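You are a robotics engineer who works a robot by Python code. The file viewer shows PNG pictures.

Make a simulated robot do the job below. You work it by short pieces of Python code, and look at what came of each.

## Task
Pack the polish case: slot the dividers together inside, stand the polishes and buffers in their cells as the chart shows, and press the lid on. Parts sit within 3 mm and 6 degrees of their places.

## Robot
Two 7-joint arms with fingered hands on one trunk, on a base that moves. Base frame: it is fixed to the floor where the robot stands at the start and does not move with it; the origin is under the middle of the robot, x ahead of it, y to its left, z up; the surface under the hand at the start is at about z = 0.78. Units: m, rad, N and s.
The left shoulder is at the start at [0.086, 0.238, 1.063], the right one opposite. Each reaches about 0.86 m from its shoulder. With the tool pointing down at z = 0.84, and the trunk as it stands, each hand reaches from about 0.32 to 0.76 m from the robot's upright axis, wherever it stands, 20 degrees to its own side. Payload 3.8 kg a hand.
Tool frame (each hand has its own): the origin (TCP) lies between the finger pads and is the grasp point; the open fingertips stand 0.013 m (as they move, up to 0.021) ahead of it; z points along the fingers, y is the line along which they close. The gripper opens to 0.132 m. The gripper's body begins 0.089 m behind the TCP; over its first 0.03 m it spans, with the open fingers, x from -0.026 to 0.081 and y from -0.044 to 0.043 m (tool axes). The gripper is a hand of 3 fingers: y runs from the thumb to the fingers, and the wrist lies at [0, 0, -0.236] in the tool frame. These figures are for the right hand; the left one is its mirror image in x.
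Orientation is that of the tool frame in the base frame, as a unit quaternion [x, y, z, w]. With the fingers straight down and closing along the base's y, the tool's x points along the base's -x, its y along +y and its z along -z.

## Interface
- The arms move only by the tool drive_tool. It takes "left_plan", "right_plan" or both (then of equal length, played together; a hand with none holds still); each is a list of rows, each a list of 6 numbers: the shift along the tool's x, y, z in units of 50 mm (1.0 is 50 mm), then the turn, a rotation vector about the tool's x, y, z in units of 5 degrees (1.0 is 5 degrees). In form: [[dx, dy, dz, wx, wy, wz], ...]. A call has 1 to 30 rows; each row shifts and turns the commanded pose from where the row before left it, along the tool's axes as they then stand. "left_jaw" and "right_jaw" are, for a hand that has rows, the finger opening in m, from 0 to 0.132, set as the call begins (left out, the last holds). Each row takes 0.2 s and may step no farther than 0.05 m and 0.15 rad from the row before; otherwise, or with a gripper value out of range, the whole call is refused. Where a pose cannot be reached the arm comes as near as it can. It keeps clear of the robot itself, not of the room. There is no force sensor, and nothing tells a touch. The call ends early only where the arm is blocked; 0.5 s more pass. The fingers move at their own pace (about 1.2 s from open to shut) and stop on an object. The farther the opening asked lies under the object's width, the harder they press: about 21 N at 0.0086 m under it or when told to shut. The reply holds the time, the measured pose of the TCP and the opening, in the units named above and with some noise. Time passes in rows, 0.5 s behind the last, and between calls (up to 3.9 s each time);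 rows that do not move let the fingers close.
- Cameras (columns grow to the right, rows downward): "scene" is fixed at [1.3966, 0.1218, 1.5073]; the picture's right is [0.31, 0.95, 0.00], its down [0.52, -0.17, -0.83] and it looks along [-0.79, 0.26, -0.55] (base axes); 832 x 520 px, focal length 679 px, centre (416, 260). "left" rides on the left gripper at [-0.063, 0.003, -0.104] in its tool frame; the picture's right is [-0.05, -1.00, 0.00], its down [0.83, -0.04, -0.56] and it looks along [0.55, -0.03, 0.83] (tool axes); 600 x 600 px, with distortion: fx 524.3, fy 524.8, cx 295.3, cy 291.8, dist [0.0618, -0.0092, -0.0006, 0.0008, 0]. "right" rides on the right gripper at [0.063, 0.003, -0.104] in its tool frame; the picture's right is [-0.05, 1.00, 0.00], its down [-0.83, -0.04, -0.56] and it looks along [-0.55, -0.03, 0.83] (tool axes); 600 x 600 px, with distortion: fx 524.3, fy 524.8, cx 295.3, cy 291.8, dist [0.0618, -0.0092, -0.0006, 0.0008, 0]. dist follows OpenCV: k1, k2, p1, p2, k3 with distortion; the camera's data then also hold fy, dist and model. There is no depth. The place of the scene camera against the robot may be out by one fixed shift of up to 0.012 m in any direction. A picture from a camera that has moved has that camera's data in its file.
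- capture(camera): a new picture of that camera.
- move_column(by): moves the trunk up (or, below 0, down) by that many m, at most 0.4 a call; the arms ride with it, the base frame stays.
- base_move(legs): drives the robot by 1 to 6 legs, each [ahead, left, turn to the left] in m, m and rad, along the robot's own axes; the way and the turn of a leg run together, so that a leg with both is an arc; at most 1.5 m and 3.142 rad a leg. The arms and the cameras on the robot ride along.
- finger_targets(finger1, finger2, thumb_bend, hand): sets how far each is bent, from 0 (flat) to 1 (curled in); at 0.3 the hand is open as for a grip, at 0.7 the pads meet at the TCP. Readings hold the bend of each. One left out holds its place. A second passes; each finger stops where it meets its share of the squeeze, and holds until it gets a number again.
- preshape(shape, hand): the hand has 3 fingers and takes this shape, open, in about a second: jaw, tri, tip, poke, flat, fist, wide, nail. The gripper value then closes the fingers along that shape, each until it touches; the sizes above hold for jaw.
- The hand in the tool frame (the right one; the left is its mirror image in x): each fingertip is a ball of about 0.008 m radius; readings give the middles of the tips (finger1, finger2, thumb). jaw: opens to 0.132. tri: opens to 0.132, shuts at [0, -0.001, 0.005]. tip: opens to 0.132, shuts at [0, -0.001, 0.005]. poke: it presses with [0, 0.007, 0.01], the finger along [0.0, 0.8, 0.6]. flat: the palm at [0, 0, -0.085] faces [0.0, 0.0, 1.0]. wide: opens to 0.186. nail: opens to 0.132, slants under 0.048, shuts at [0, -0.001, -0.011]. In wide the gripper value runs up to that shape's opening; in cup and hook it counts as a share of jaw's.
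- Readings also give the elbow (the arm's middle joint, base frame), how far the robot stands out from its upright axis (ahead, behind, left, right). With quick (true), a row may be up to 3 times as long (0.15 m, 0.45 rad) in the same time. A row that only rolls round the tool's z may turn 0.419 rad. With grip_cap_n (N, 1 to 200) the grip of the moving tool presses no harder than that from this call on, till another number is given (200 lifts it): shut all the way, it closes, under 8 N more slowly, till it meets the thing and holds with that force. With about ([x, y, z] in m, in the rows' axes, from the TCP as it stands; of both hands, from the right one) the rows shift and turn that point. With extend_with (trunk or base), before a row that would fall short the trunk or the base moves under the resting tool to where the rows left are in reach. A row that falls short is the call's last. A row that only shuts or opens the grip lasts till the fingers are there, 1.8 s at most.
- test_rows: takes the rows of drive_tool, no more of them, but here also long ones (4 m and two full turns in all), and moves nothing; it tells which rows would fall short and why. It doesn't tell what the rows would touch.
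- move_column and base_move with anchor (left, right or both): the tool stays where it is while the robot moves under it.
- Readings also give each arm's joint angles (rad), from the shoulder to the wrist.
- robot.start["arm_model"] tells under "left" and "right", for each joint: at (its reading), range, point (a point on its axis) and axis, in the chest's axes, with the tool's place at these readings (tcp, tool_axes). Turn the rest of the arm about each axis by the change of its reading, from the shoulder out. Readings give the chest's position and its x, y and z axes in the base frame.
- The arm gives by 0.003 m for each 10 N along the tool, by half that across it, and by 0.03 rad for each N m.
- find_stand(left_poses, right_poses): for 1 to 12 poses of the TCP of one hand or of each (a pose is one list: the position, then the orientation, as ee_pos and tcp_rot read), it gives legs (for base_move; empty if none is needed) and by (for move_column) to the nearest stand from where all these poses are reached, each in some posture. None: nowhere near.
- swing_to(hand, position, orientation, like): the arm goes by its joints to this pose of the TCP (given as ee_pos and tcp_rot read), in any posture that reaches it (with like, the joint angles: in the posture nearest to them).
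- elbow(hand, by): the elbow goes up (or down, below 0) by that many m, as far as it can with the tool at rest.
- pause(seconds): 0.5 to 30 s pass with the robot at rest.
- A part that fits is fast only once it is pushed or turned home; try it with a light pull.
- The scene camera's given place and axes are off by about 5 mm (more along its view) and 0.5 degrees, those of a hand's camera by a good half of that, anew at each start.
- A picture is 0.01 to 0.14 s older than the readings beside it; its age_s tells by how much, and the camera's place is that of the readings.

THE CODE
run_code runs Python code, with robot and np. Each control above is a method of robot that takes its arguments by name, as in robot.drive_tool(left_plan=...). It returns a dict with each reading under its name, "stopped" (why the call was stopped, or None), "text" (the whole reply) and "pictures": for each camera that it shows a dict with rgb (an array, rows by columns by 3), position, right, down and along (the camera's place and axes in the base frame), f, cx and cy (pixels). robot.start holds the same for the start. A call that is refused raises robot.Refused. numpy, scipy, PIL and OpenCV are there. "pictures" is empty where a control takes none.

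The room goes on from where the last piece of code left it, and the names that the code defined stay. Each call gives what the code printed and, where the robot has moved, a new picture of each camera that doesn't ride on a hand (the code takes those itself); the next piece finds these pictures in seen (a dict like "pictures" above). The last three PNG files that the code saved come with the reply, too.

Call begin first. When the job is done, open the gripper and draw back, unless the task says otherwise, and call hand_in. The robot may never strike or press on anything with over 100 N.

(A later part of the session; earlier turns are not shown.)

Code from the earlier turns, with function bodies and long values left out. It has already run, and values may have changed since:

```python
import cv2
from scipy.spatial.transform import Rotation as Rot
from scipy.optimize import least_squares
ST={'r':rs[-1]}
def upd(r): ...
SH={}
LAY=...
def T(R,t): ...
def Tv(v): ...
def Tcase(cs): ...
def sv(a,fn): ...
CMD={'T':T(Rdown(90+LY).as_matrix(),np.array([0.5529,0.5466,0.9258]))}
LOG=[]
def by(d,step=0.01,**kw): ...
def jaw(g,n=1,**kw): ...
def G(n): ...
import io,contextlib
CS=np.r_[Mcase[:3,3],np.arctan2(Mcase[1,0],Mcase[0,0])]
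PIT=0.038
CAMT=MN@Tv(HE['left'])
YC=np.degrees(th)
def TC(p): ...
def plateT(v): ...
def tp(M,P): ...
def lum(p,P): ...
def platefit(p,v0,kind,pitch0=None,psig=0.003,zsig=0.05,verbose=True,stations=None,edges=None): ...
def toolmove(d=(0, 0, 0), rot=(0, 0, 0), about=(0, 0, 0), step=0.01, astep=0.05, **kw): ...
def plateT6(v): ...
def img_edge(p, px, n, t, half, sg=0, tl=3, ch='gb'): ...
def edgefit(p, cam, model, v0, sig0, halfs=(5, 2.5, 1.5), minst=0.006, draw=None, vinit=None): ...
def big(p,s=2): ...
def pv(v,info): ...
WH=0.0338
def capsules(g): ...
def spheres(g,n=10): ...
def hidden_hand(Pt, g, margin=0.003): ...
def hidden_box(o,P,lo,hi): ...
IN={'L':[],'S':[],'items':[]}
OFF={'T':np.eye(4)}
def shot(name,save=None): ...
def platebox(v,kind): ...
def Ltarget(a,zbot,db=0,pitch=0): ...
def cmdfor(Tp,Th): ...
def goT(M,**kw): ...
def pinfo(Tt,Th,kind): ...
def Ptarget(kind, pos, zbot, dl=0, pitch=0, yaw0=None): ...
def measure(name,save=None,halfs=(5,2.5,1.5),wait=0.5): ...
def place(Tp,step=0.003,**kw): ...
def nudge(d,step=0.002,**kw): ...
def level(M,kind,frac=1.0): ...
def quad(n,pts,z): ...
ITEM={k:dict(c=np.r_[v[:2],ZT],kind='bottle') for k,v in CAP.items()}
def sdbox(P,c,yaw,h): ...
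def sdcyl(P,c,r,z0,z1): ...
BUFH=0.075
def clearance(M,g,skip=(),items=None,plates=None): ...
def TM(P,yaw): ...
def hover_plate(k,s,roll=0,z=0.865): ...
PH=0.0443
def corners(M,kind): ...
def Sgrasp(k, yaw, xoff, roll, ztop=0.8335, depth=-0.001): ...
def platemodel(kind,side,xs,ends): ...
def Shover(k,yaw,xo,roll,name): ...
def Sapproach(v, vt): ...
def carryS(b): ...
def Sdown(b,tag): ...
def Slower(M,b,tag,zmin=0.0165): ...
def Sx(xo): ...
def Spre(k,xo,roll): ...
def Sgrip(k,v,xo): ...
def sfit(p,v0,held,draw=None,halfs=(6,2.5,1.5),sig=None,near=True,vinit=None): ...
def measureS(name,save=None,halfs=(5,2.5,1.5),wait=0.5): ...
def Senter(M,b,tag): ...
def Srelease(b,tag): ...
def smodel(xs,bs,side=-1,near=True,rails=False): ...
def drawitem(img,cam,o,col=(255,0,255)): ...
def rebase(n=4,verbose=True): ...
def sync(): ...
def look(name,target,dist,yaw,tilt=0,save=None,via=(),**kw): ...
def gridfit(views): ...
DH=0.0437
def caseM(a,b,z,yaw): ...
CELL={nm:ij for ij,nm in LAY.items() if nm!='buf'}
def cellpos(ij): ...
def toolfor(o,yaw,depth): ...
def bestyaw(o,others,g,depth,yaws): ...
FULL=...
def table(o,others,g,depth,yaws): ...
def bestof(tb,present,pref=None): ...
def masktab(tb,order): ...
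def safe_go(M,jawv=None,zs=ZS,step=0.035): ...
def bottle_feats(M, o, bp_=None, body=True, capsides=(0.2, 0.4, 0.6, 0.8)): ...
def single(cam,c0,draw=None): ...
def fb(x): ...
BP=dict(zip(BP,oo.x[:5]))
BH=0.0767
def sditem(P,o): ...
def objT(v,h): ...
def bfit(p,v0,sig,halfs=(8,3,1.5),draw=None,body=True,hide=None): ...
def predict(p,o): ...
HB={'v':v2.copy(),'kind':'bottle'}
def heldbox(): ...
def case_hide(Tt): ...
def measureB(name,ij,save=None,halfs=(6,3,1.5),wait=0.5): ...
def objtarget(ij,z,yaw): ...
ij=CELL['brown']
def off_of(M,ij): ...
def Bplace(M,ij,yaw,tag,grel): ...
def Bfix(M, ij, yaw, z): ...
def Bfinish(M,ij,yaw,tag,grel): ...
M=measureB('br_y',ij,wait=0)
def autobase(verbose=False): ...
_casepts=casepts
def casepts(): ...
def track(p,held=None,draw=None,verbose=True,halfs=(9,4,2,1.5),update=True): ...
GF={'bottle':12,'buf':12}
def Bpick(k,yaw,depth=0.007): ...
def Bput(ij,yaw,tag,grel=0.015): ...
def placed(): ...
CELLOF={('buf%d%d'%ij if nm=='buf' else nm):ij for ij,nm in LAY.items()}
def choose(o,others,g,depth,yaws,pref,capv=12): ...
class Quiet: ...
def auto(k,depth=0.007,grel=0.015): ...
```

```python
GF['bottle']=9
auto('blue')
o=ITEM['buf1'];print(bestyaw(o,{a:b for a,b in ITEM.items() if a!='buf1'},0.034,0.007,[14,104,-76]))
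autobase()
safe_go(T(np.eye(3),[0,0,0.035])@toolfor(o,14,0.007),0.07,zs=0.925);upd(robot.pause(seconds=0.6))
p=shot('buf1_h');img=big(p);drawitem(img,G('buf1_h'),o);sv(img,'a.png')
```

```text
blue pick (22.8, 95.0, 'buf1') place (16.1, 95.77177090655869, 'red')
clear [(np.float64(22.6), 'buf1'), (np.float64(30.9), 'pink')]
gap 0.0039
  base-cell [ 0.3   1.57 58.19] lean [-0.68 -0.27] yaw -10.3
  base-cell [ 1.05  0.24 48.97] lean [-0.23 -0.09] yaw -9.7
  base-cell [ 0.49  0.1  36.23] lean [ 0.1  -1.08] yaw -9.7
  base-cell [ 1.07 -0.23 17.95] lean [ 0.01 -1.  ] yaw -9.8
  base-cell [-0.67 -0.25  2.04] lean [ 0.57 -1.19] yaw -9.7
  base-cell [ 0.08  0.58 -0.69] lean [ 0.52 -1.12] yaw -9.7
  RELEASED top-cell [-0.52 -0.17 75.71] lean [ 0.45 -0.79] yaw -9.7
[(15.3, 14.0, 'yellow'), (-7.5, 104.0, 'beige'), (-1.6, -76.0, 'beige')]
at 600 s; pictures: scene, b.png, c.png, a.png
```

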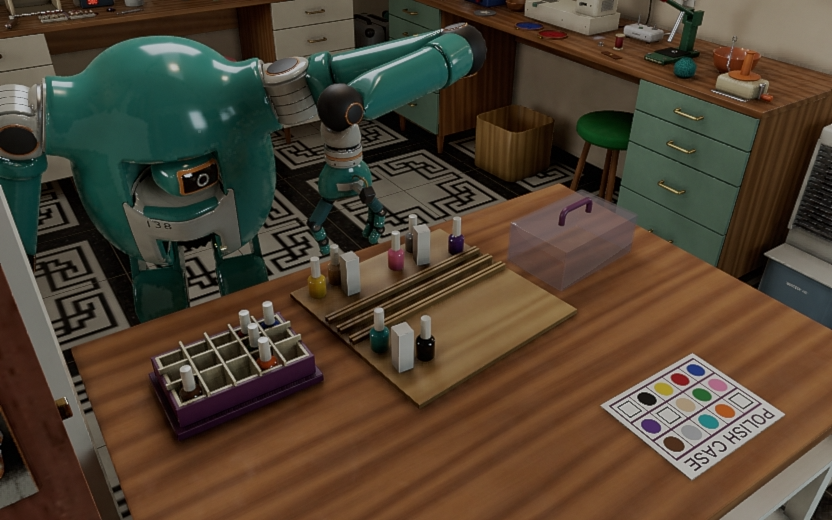

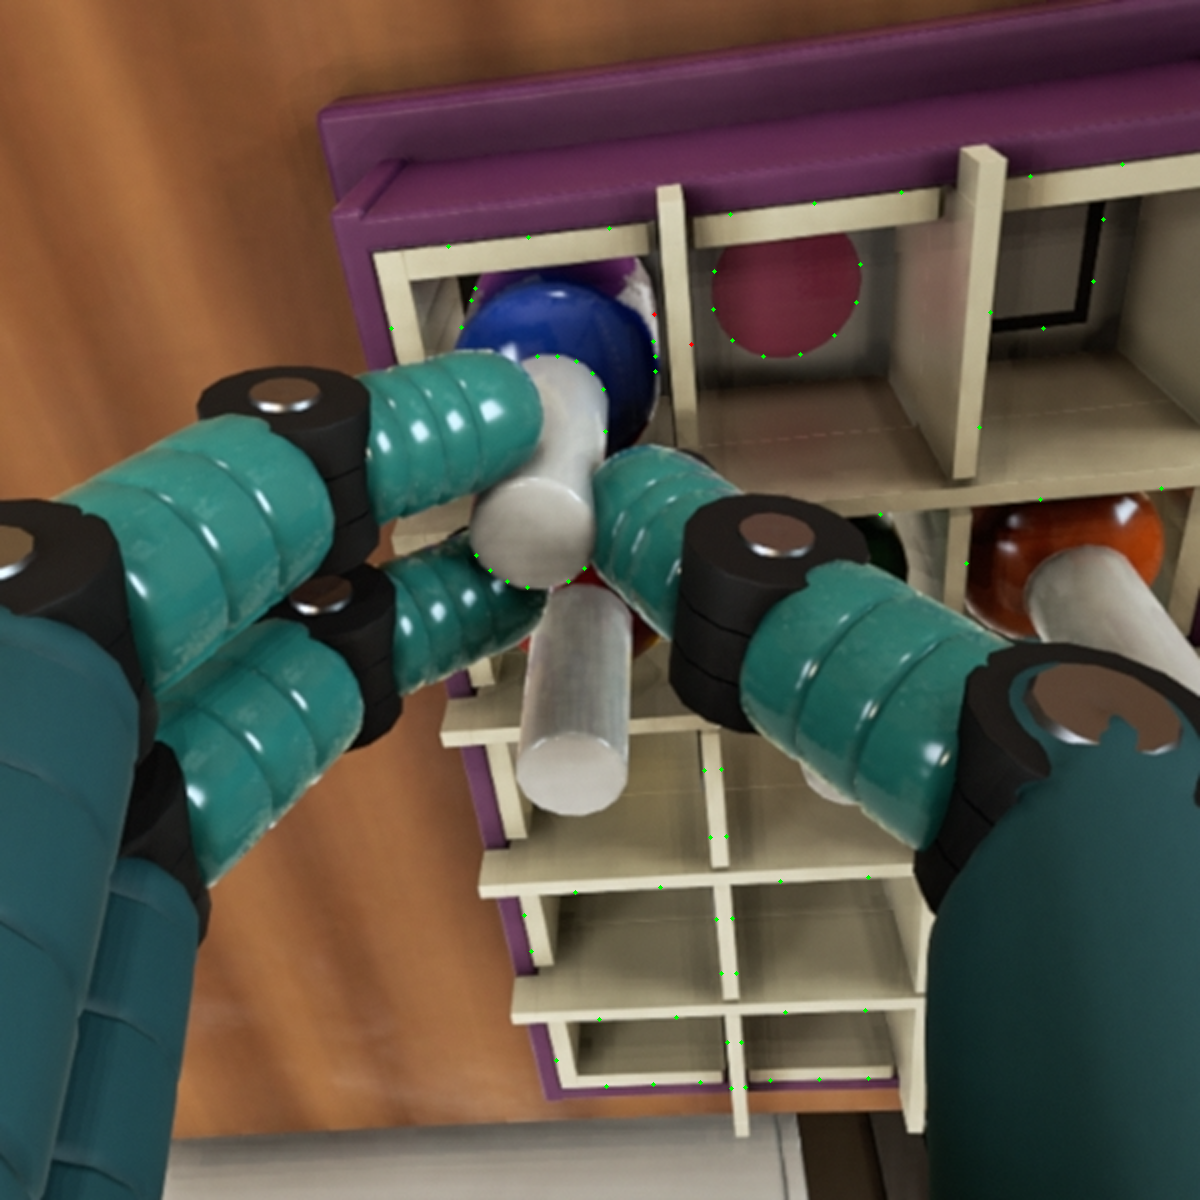

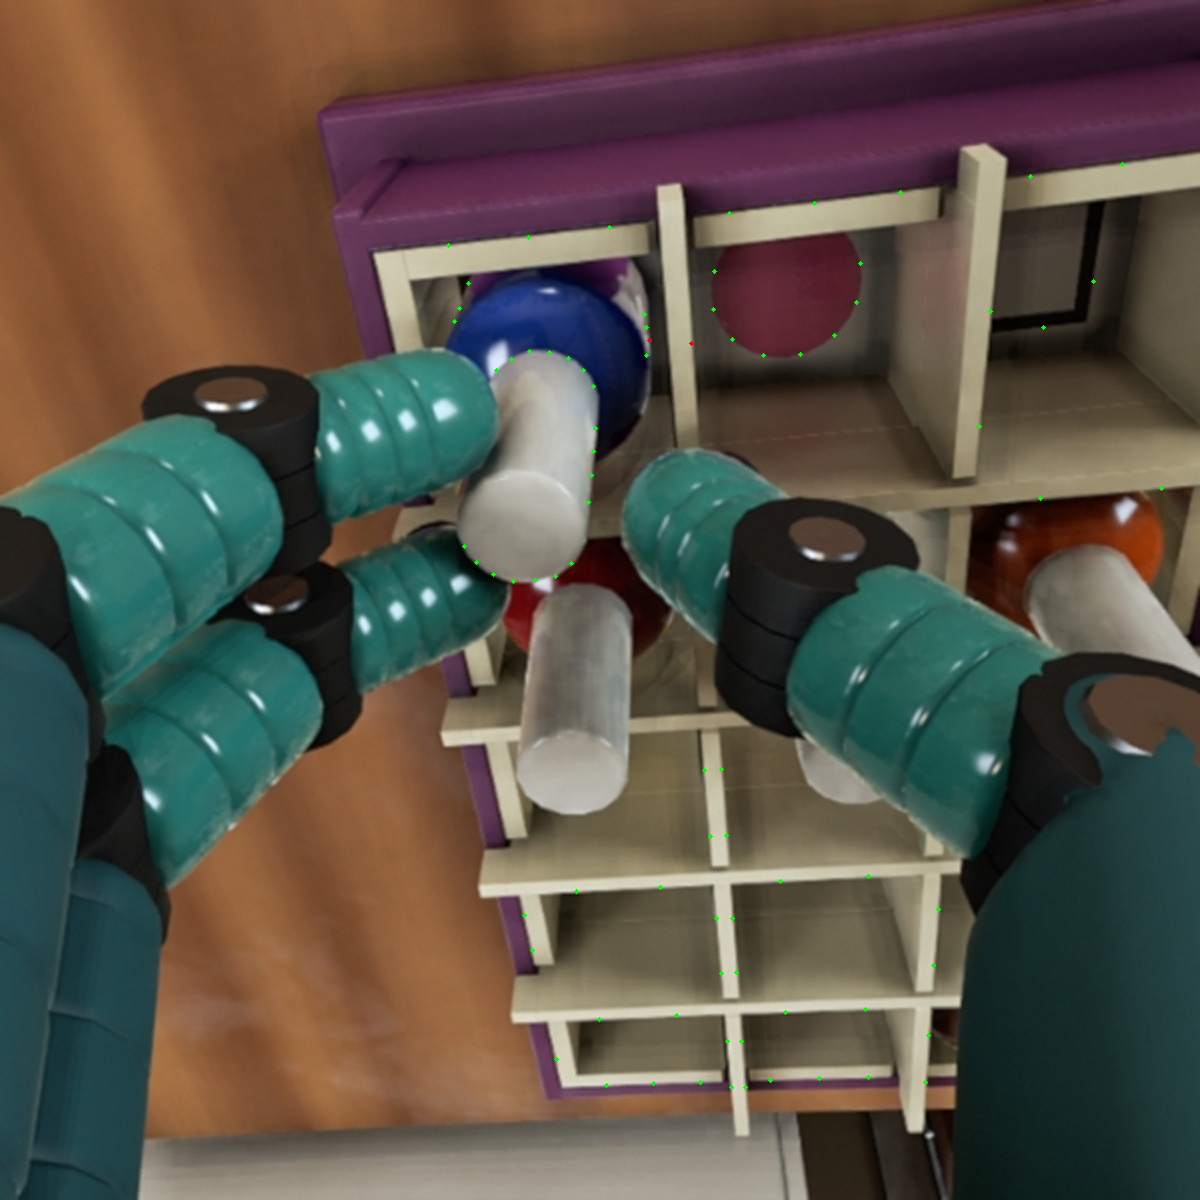

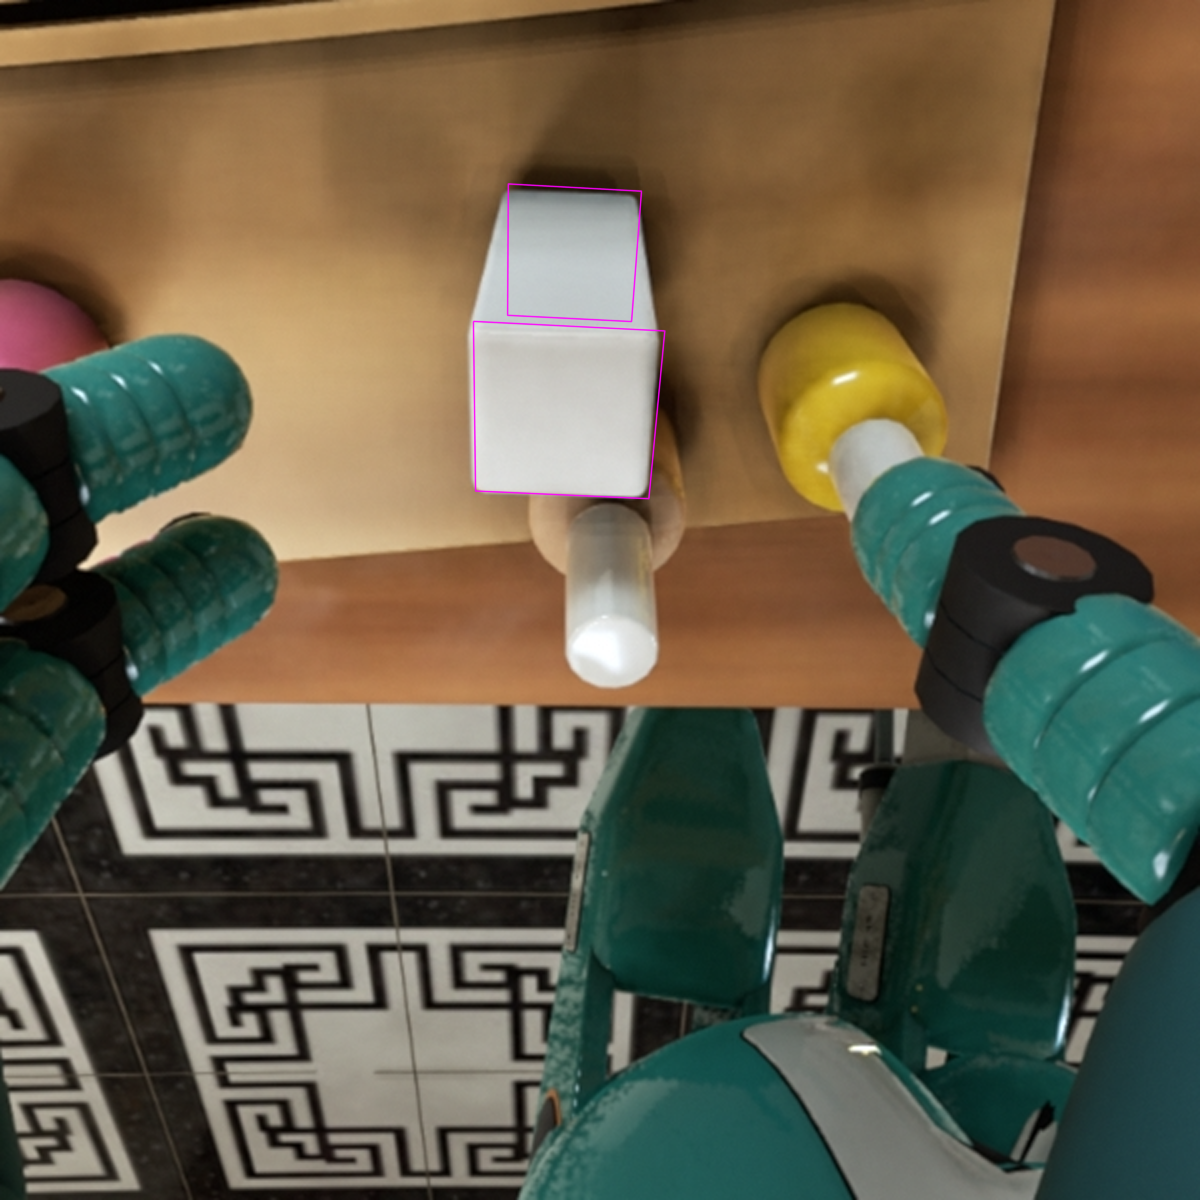

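```python
import inspect
print(HB,GF,IN,BP)
print({k:(np.round(o['c'],4),o.get('yaw')) for k,o in ITEM.items()})
p=shot('buf1_h2');sv(big(p),'a.png')
```

```text
{'v': array([-0.0004,  0.003 , -0.0019,  0.025 , -0.0062,  0.    ]), 'kind': 'bottle'} {'bottle': 9, 'buf': 12} {'L': [0.019, -0.019], 'S': [-0.057, -0.019, 0.019, 0.057], 'items': [(2, 4), (1, 1), (0, 1), (2, 1), (0, 0)]} {'rt': np.float64(0.007233944281014375), 'zt': np.float64(0.07596574499859675), 'rb': np.float64(0.007863821546854544), 'zb': np.float64(0.041720334089250875), 'R': np.float64(0.015212183405252738)}
{'yellow': (array([0.4053, 0.2543, 0.7895]), None), 'beige': (array([0.3749, 0.2943, 0.7895]), None), 'pink': (array([0.3611, 0.4126, 0.7895]), None), 'grey': (array([0.3111, 0.4608, 0.7895]), None), 'purple': (array([0.3448, 0.5393, 0.7895]), None), 'teal': (array([0.5806, 0.3224, 0.7895]), None), 'black': (array([0.6206, 0.3863, 0.7895]), None), 'buf1': (array([0.4122, 0.3135, 0.7895]), 14), 'buf2': (array([0.3575, 0.4645, 0.7895]), 3), 'buf3': (array([0.631 , 0.343 , 0.7895]), 3)}
at 600 s; pictures: a.png
```

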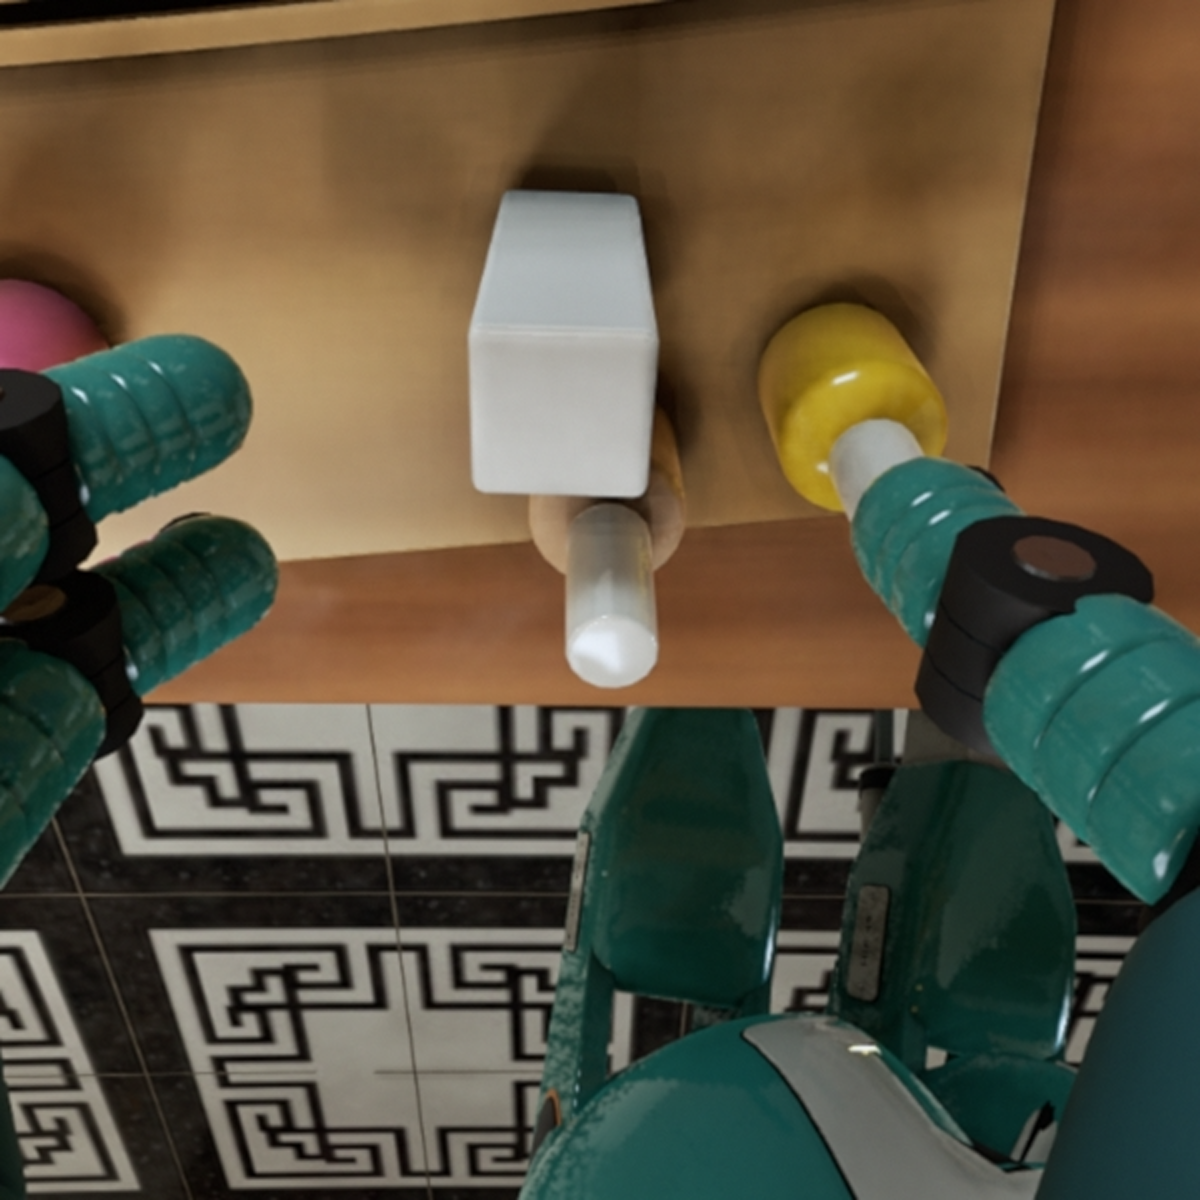

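```python
UP={'hw':0.0127,'r':0.0015,'h':BUFH}
def buf_feats(M,o,up=None,M0=None):
    # outline of a rounded box; frame at its base, z up. The set of edges is chosen for M0 (default M)
    u=up or UP;hw,r,h=u['hw'],u['r'],u['h'];hs=np.array([hw-r,hw-r,h/2-r]);c=np.array([0,0,h/2]);E=[]
    R=M[:3,:3];oc=R.T@(o-M[:3,3])-c
    M0=M if M0 is None else M0;oc0=M0[:3,:3].T@(o-M0[:3,3])-c;hs0=np.array([UP['hw']-UP['r']]*2+[UP['h']/2-UP['r']])
    for ax in range(3):
        a,b=[k for k in range(3) if k!=ax]
        for sa in (1,-1):
            for sb in (1,-1):
                def tang(oc,hs,r):
                    d=np.array([oc[a]-sa*hs[a],oc[b]-sb*hs[b]]);L=np.linalg.norm(d);t0=np.arctan2(d[1],d[0]);al=np.arccos(min(r/L,1))
                    return [np.array([np.cos(t0+s*al),np.sin(t0+s*al)]) for s in (1,-1)]
                n0=tang(oc0,hs0,UP['r']);n1=tang(oc,hs,r)
                for k in (0,1):
                    if n0[k][0]*sa>=0 and n0[k][1]*sb>=0:
                        n=np.zeros(3);n[a],n[b]=n1[k];t=np.zeros(3);t[ax]=1
                        for f in (np.linspace(-.75,.75,7) if ax<2 else np.linspace(-.88,.92,11)):
                            P=c+r*n;P[a]+=sa*hs[a];P[b]+=sb*hs[b];P[ax]+=f*hs[ax]
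                            E.append((tp(M,P),R@t,R@n,0,0.4,2))
    return E
def ufit(p,v0,sig,halfs=(8,3,1.5),draw=None,hide=None,up=None):
    v=np.array(v0,float)
    for hf in ([halfs[:1],halfs[1:]] if len(halfs)>1 else [halfs]):
        M0=objT(v,BUFH);E0=buf_feats(M0,CAMT[:3,3]);P=np.array([e[0] for e in E0])
        hid=hidden_hand(P,p['gap'],0.0015)
        if hide is not None: hid|=hide(P)
        def model(v):
            E=buf_feats(objT(v,BUFH),CAMT[:3,3],up=up,M0=M0)
            return [e if not h else e[:4]+(0,)+e[5:] for e,h in zip(E,hid)]
        v,info=edgefit(p,TC(p),model,v0,sig,halfs=hf,minst=0.004,draw=draw if hf is not None and len(hf)==len(halfs)-1 else None,vinit=v)
    print('top',np.round(v[:3]*1000,2),'tilt/yaw',np.round(np.degrees(v[3:]),2),'base',np.round(objT(v,BUFH)[:3,3]*1000,2),'n',info['n'],'/',int((~hid).sum()),'med %.2f'%info['med'],'out',info['out'],'sd',np.round(info['sd']*[1e3,1e3,1e3,57.3,57.3,57.3],2))
    return v,info
p=SH['buf1_h2'];o=ITEM['buf1'];v0=predict(p,o);print(v0)
for hw in (0.012,0.0123,0.0125,0.0127,0.013):
    UP['hw']=hw;img=big(p)
    v,info=ufit(p,v0,[0.003,0.003,0.001,0.004,0.004,0.1],halfs=(10,4,2,1.5),draw=img);print(hw,np.sqrt(np.mean(info['r']**2)))
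UP['hw']=0.0125;img=big(p);v,info=ufit(p,v0,[0.003,0.003,0.001,0.004,0.004,0.1],halfs=(10,4,2,1.5),draw=img)
sv(cv2.resize(img[150:550,400:750],None,fx=2,fy=2),'a.png');print(np.round(info['r'],2))
```

```text
[-0.     -0.      0.0325  0.      0.      0.    ]
top [-3.62  0.58 23.72] tilt/yaw [-0.11  1.07 -0.67] base [-2.21  0.72 98.7 ] n 50 / 50 med 0.20 out 6 sd [0.12 0.03 0.2  0.08 0.08 0.22]
0.012 0.394565797898904
top [-2.16  0.59 26.85] tilt/yaw [-0.12  0.77 -0.68] base [ -1.15   0.75 101.84] n 50 / 50 med 0.12 out 0 sd [0.11 0.03 0.2  0.07 0.08 0.21]
0.0123 0.2646020354658013
top [-1.16  0.59 28.96] tilt/yaw [-0.12  0.56 -0.69] base [ -0.42   0.76 103.96] n 50 / 50 med 0.10 out 0 sd [0.12 0.03 0.2  0.06 0.08 0.21]
0.0125 0.1894345749398788
top [-0.16  0.6  31.09] tilt/yaw [-0.12  0.35 -0.7 ] base [  0.3    0.76 106.09] n 50 / 50 med 0.08 out 0 sd [0.12 0.03 0.2  0.06 0.08 0.21]
0.0127 0.12785097991893782
top [ 1.34  0.62 34.3 ] tilt/yaw [-0.12  0.03 -0.71] base [  1.39   0.77 109.3 ] n 50 / 50 med 0.06 out 0 sd [0.12 0.03 0.2  0.06 0.08 0.21]
0.013 0.10161699621986076
top [-1.16  0.59 28.96] tilt/yaw [-0.12  0.56 -0.69] base [ -0.42   0.76 103.96] n 50 / 50 med 0.10 out 0 sd [0.12 0.03 0.2  0.06 0.08 0.21]
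[-0.02 -0.31 -0.13 -0.02  0.11  0.03 -0.02 -0.04 -0.05 -0.12 -0.08 -0.01 -0.04 -0.09 -0.02 -0.04  0.04  0.14  0.09 -0.05  0.12  0.36  0.35  0.17
  0.22  0.19 -0.01  0.04 -0.24 -0.48 -0.33 -0.19 -0.15 -0.26 -0.22 -0.04  0.   -0.08 -0.   -0.36 -0.36 -0.33 -0.3  -0.26 -0.28 -0.04 -0.08 -0.05
  0.01  0.14]
at 600 s; pictures: a.png
```

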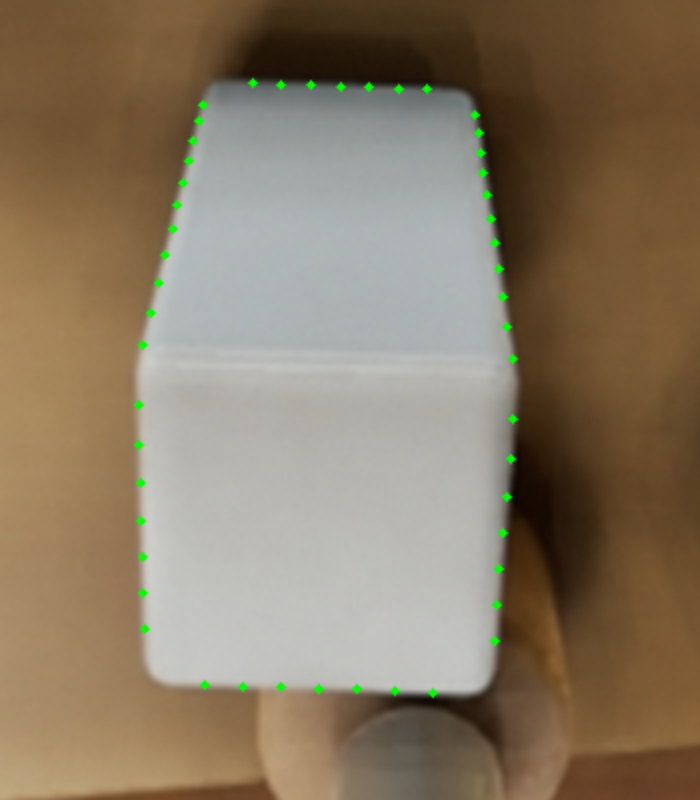

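```python
UP['hw']=0.01285
v,info=ufit(p,v0,[0.003,0.003,0.001,0.004,0.004,0.1],halfs=(10,4,2,1.5))
VT=np.array([0,0,0.0045-0.007])
o['c'][:2]=tp(p['cmd'],v[:3])[:2]
print(clearance(toolfor(o,14,0.007),0.04,['buf1'],plates={})[:3])
toolmove(v[:3]-VT-[0,0,0.016],rot=(0,0,np.degrees(v[5])),jaw=0.04);upd(robot.pause(seconds=0.7))
p2=shot('buf1_h3');img=big(p2);v2,info=ufit(p2,np.r_[VT+[0,0,0.016],0,0,0],[0.003,0.003,0.001,0.004,0.004,0.05],halfs=(10,4,2,1.5),draw=img);sv(img,'a.png');print(p2['gap'])
```

```text
top [ 0.59  0.61 32.7 ] tilt/yaw [-0.12  0.19 -0.7 ] base [  0.84   0.77 107.7 ] n 50 / 50 med 0.07 out 0 sd [0.12 0.03 0.2  0.06 0.08 0.21]
[(np.float64(13.9), 'yellow'), (np.float64(28.6), 'beige'), (np.float64(46.1), 'pink')]
top [-0.08 -0.33 13.81] tilt/yaw [-0.16  0.21 -0.22] base [ 0.19 -0.13 88.81] n 50 / 50 med 0.14 out 2 sd [0.11 0.03 0.17 0.06 0.08 0.21]
0.0398
at 602 s; pictures: scene, a.png
```

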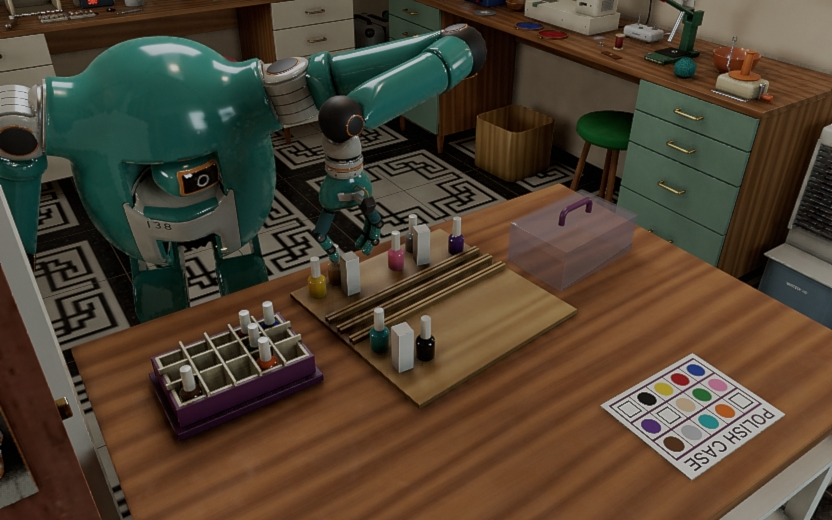

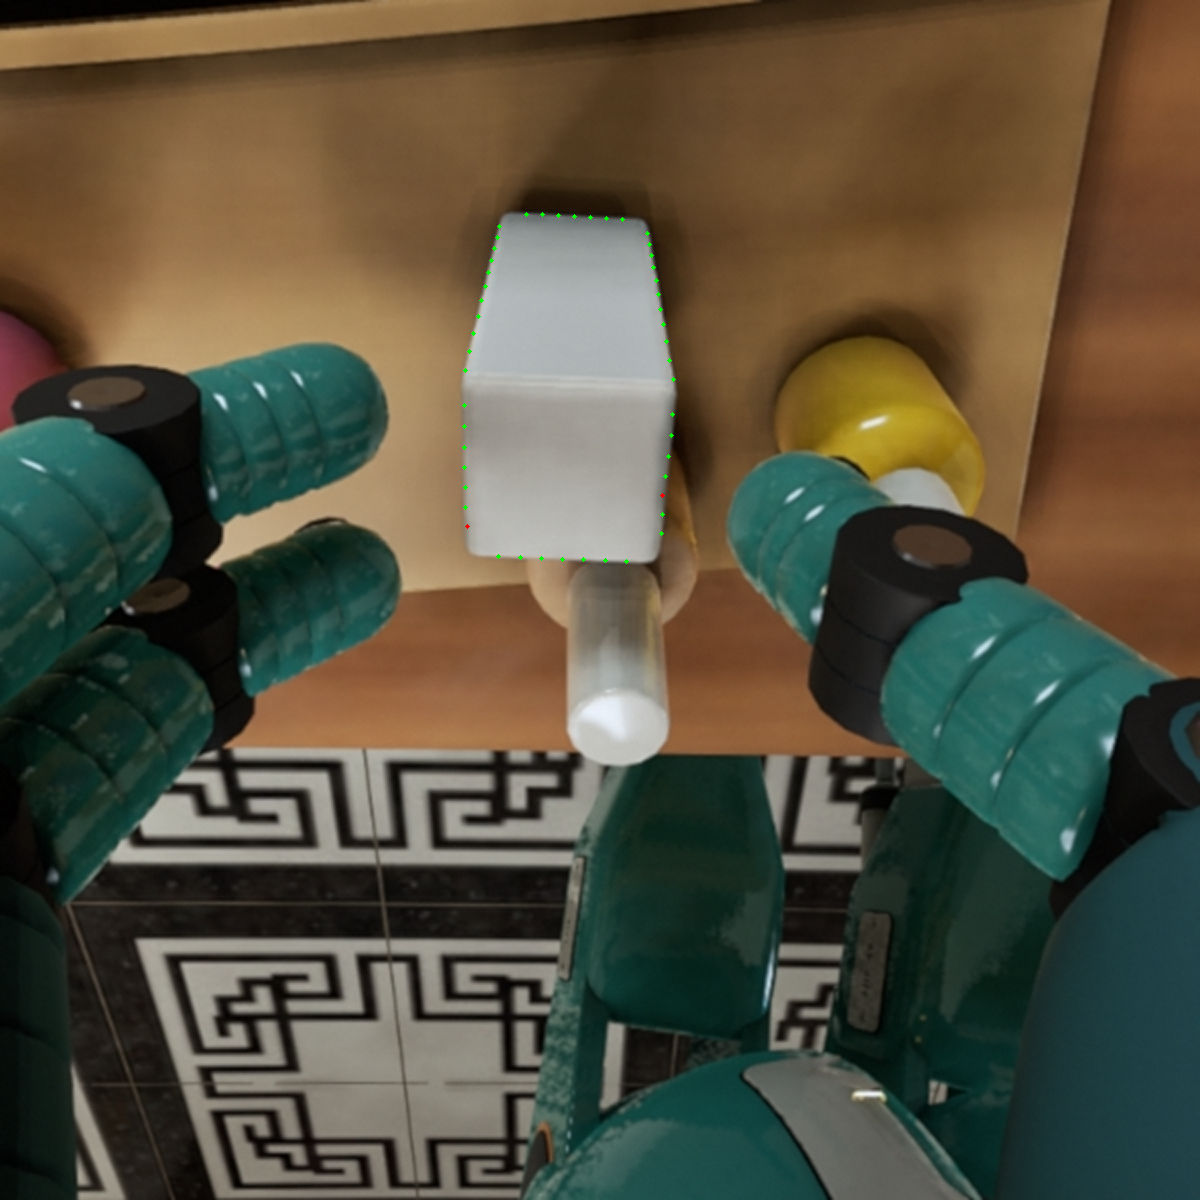

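```python
toolmove(v2[:3]-VT,step=0.006,jaw=0.034);upd(robot.pause(seconds=0.6))
p=shot('buf1_g0');v,_=ufit(p,np.r_[VT,0,0,0],[0.003,0.003,0.001,0.004,0.004,0.05],halfs=(6,3,1.5))
assert np.linalg.norm(v[:3]-VT)<0.0025
jaw(0.0,n=2,grip_cap_n=GF['buf']);g=ST['r']['left_finger_gap'];print('gap',g)
p=shot('buf1_g1');i1=big(p);v1,_=ufit(p,v,[0.002,0.003,0.0005,0.03,0.03,0.05],halfs=(8,3,1.5),draw=i1)
print(tp(np.linalg.inv(CMD['T']),p['tips']).round(4))
sv(i1,'a.png')
```

```text
top [ 0.17 -0.52 -1.88] tilt/yaw [-0.19  0.18 -0.76] base [ 0.4  -0.27 73.12] n 46 / 50 med 0.23 out 5 sd [0.12 0.04 0.15 0.06 0.08 0.22]
gap 0.0237
top [-0.14  0.71 -2.86] tilt/yaw [ 1.9   1.04 -0.28] base [ 1.22 -1.78 72.08] n 40 / 48 med 0.14 out 3 sd [0.15 0.04 0.18 0.07 0.1  0.24]
[[ 0.4841 -0.1769  0.8567]
 [ 0.4619 -0.1836  0.8568]
 [ 0.4829 -0.2173  0.8591]]
at 605 s; pictures: scene, a.png
```

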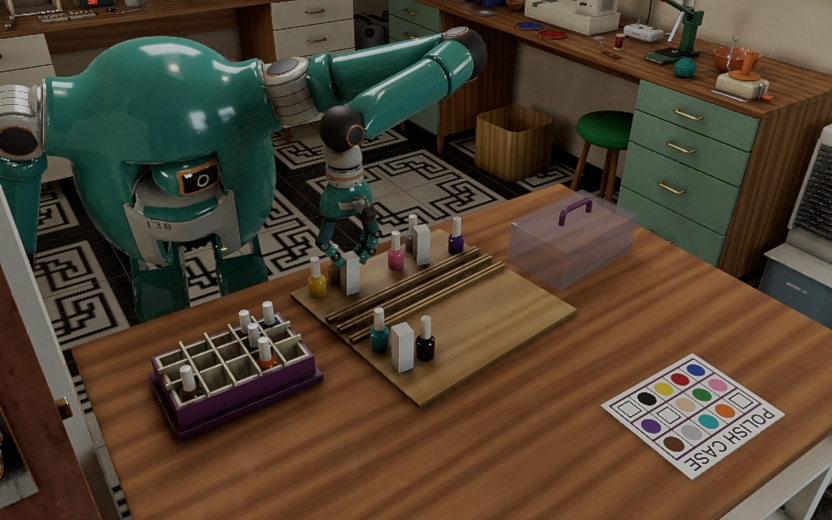

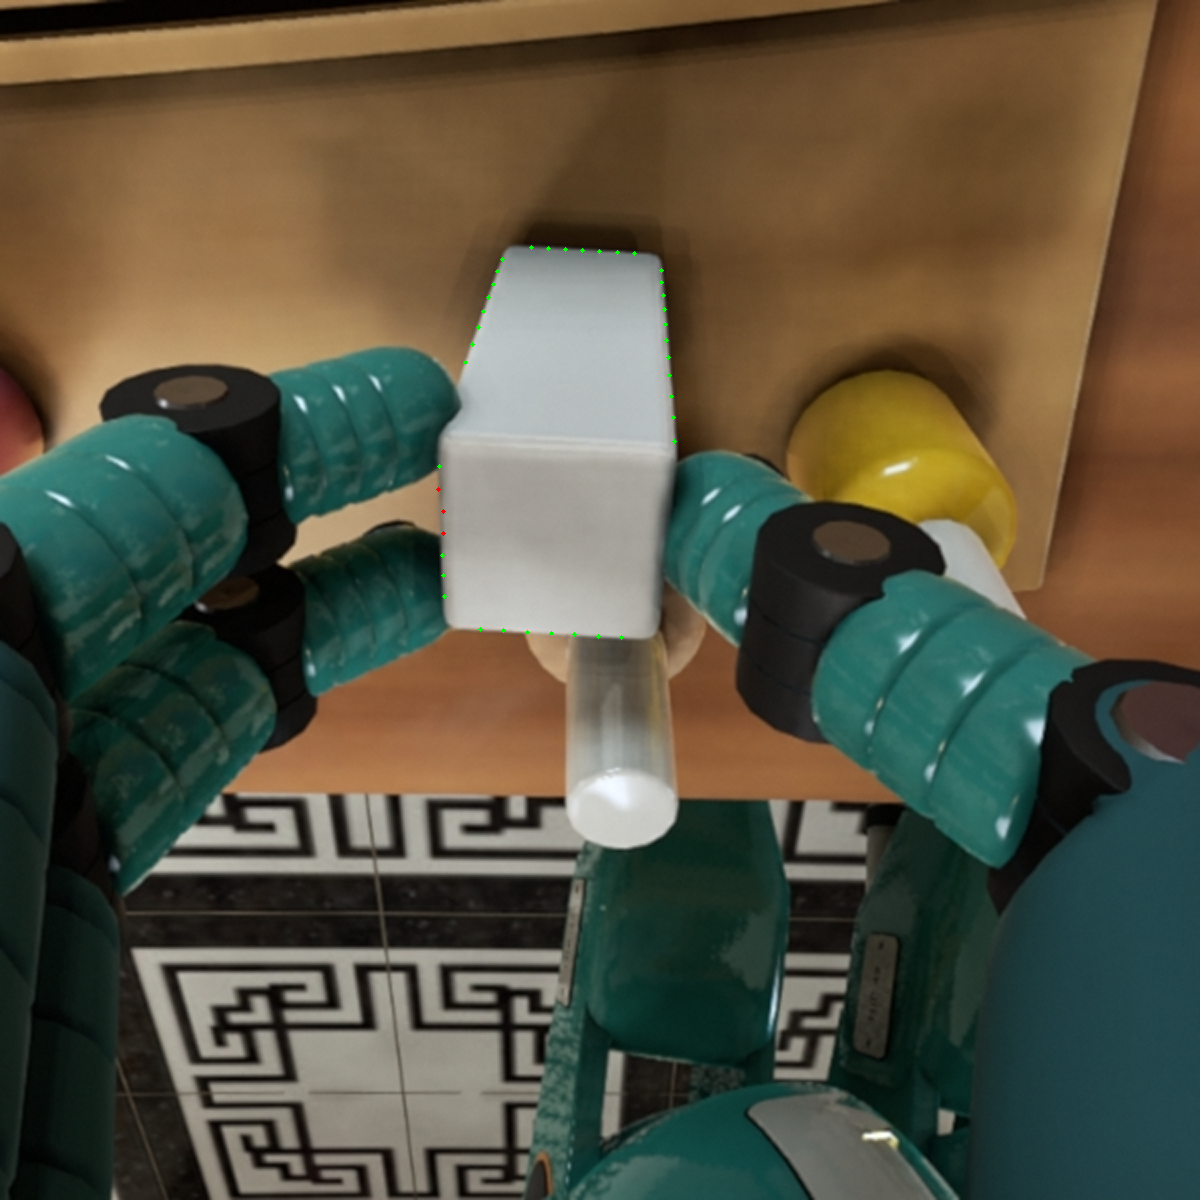

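```python
print(p['tips'])
by([0,0,0.02],step=0.007);upd(robot.pause(seconds=0.7))
p=shot('buf1_g2');i2=big(p);v2,info=ufit(p,v1,[0.001,0.002,0.0005,0.04,0.03,0.05],halfs=(10,4,2,1.5),draw=i2);sv(i2,'a.png');print(p['gap'],p['tips'])
HB.update(v=v2,kind='buf');del ITEM['buf1']
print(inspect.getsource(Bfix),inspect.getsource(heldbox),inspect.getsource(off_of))
```

```text
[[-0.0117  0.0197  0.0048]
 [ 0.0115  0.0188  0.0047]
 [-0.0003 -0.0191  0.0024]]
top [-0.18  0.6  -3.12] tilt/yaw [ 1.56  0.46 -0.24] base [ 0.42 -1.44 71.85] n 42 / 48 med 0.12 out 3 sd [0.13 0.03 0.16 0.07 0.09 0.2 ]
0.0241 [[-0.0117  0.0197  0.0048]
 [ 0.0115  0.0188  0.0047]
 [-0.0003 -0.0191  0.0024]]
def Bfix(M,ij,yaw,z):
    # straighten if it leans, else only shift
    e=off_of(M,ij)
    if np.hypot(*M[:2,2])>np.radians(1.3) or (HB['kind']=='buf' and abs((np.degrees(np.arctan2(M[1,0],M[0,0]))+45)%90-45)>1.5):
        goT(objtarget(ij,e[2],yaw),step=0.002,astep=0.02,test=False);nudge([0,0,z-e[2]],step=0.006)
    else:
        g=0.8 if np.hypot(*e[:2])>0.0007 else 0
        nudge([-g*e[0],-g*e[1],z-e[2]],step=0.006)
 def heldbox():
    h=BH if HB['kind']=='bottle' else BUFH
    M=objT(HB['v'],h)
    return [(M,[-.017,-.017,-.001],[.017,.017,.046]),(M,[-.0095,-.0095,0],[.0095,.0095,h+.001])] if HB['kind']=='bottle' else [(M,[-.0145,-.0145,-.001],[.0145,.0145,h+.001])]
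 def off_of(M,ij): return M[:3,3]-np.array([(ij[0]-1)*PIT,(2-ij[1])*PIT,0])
at 606 s; pictures: scene, a.png
```

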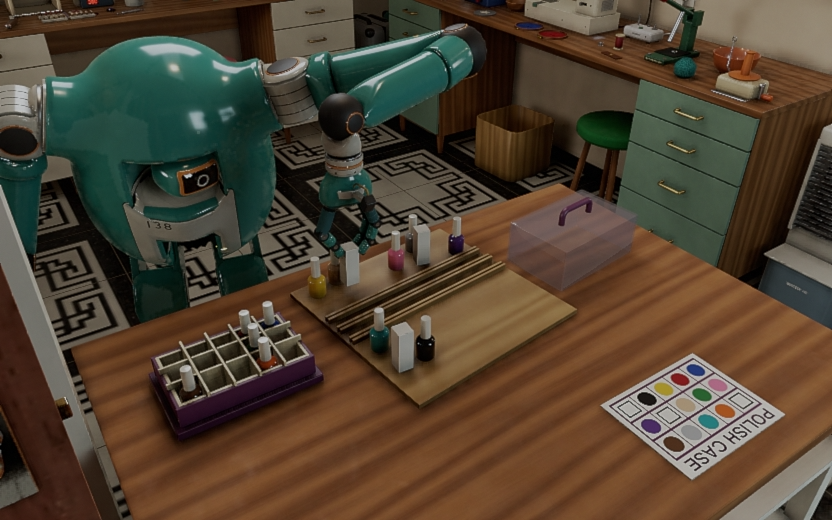

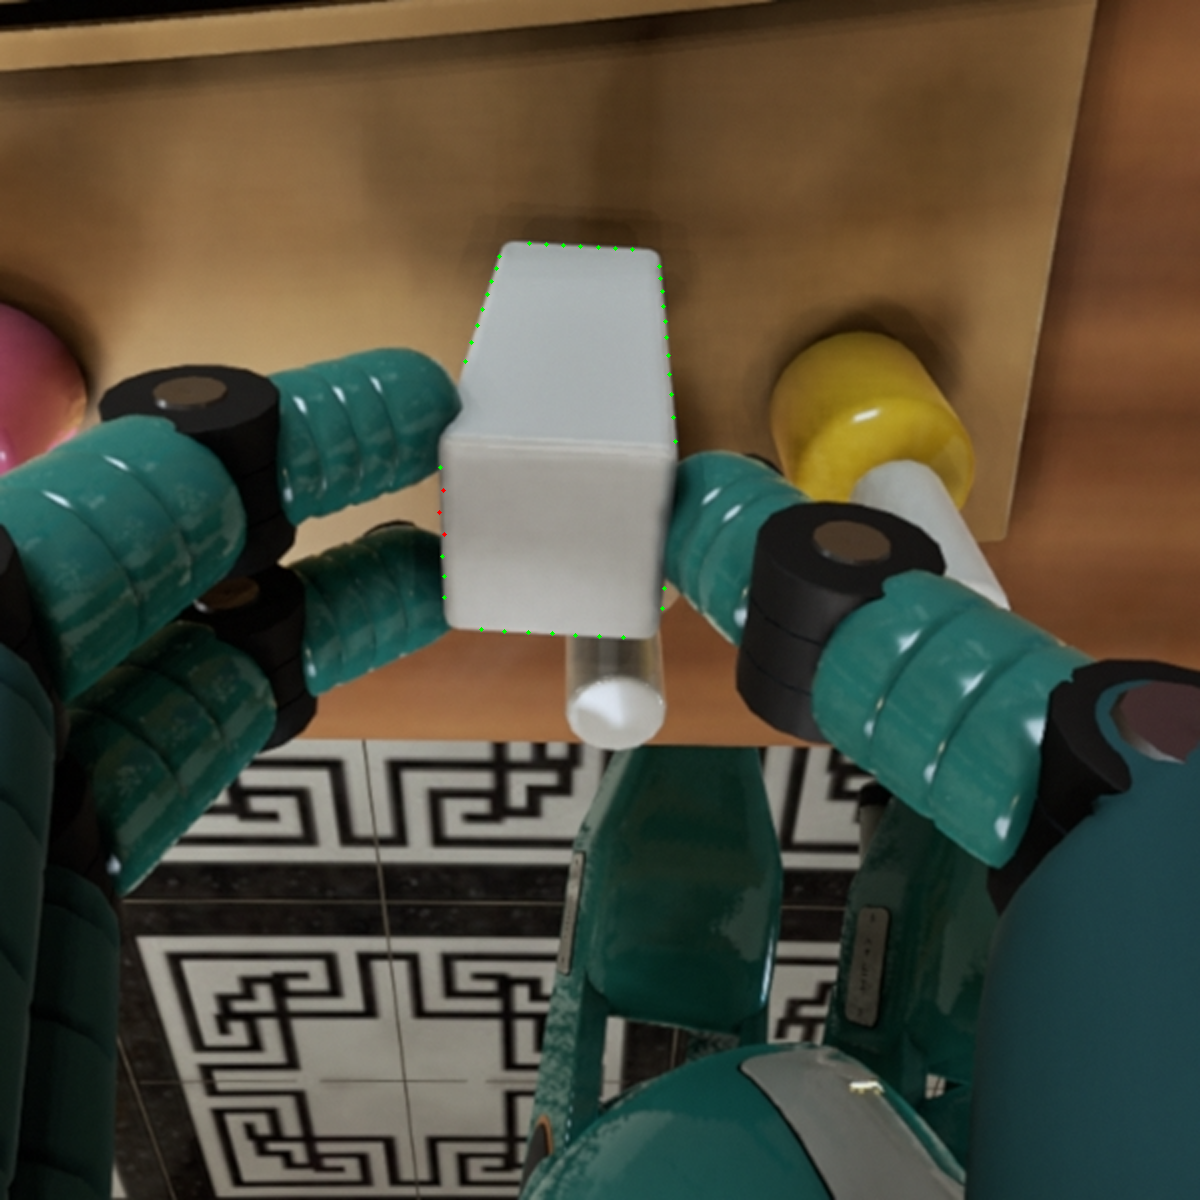

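```python
print(list(FULL.keys()),CELLOF)
kb=[k for k in FULL if tuple(CELLOF[k])==(2,0)][0]
for y in (0,90): print(y,clearance(toolfor(FULL[kb],YC+y,0.007),0.031,items=placed(),plates={})[:2])
Bput((2,0),90,'buf1',grel=0.031)
```

```text
['blue', 'red', 'yellow', 'black', 'buf04', 'pink', 'green', 'beige', 'buf13', 'purple', 'buf20', 'orange', 'teal', 'grey', 'brown'] {'blue': (0, 0), 'red': (0, 1), 'yellow': (0, 2), 'black': (0, 3), 'buf04': (0, 4), 'pink': (1, 0), 'green': (1, 1), 'beige': (1, 2), 'buf13': (1, 3), 'purple': (1, 4), 'buf20': (2, 0), 'orange': (2, 1), 'teal': (2, 2), 'grey': (2, 3), 'brown': (2, 4)}
0 [(np.float64(-6.2), 'orange'), (np.float64(22.7), 'green')]
90 [(np.float64(10.4), 'green'), (np.float64(19.6), 'orange')]
track d [-1.5 -0.3  1. ] [2. 1. 0.] n 46 / 49 med 0.09 out 0 sd [0.08 0.23 0.21]
top [-0.35  0.19 -2.8 ] tilt/yaw [ 0.13  0.51 -0.54] base [ 0.32  0.02 72.19] n 39 / 48 med 0.12 out 2 sd [0.12 0.03 0.15 0.06 0.09 0.22]
  base-cell [-0.51  0.02 57.97] lean [0.94 0.14] yaw 0.1
track d [-0.5 -0.1 -0.2] [-3.  1. -3.] n 47 / 50 med 0.09 out 0 sd [0.07 0.21 0.21]
top [-0.21  0.17 -2.68] tilt/yaw [ 0.11  0.42 -0.53] base [ 0.35  0.03 72.31] n 41 / 48 med 0.13 out 1 sd [0.12 0.03 0.14 0.06 0.09 0.21]
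  base-cell [-0.18  0.43 49.12] lean [ 0.21 -0.05] yaw 0.1
track d [0.2 0.1 0.1] [0. 0. 0.] n 47 / 49 med 0.10 out 0 sd [0.06 0.17 0.27]
top [-0.23  0.22 -2.67] tilt/yaw [ 0.15  0.46 -0.4 ] base [ 0.38  0.02 72.33] n 41 / 48 med 0.11 out 1 sd [0.12 0.03 0.14 0.06 0.09 0.22]
  base-cell [-0.15  0.15 35.88] lean [ 0.16 -0.01] yaw 0.0
track d [-0.1  0.1  0.5] [-1.  0.  0.] n 42 / 44 med 0.06 out 0 sd [0.05 0.13 0.27]
top [-0.08  0.17 -2.55] tilt/yaw [ 0.13  0.29 -0.53] base [ 0.3  -0.   72.45] n 34 / 40 med 0.16 out 2 sd [0.15 0.03 0.17 0.06 0.24 0.23]
  base-cell [-0.14  0.27 17.39] lean [ 0.22 -0.17] yaw 0.1
track d [ 0.7  0.5 -0.1] [-0.  0.  0.] n 41 / 44 med 0.06 out 0 sd [0.05 0.11 0.24]
top [ 0.14  0.12 -2.33] tilt/yaw [ 0.01 -0.01 -0.43] base [ 0.14  0.11 72.67] n 28 / 36 med 0.12 out 1 sd [0.16 0.03 0.16 0.08 0.31 0.23]
  base-cell [-0.67 -0.28  2.87] lean [ 0.34 -0.46] yaw 0.0
track d [-0.5 -0.  -1.1] [-3. -6. -1.] n 43 / 44 med 0.14 out 2 sd [0.05 0.11 0.2 ]
top [ 0.22  0.07 -2.23] tilt/yaw [-0.09 -0.21 -0.46] base [-0.05  0.19 72.77] n 27 / 34 med 0.20 out 1 sd [0.17 0.04 0.17 0.1  0.37 0.24]
  base-cell [-0.46  1.04 -0.15] lean [ 0.63 -0.98] yaw 0.1
track d [ 0.   0.  -0.3] [-0. -1. -0.] n 45 / 46 med 0.17 out 5 sd [0.05 0.11 0.2 ]
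top [-0.41  0.52 -1.46] tilt/yaw [ 0.23  0.07 -0.42] base [-0.33  0.21 73.54] n 28 / 37 med 0.18 out 3 sd [0.18 0.04 0.19 0.1  0.37 0.25]
  RELEASED top-cell [-0.1   0.38 74.38] lean [ 0.32 -0.77] yaw 0.1
at 621 s; pictures: scene, b.png, c.png
```

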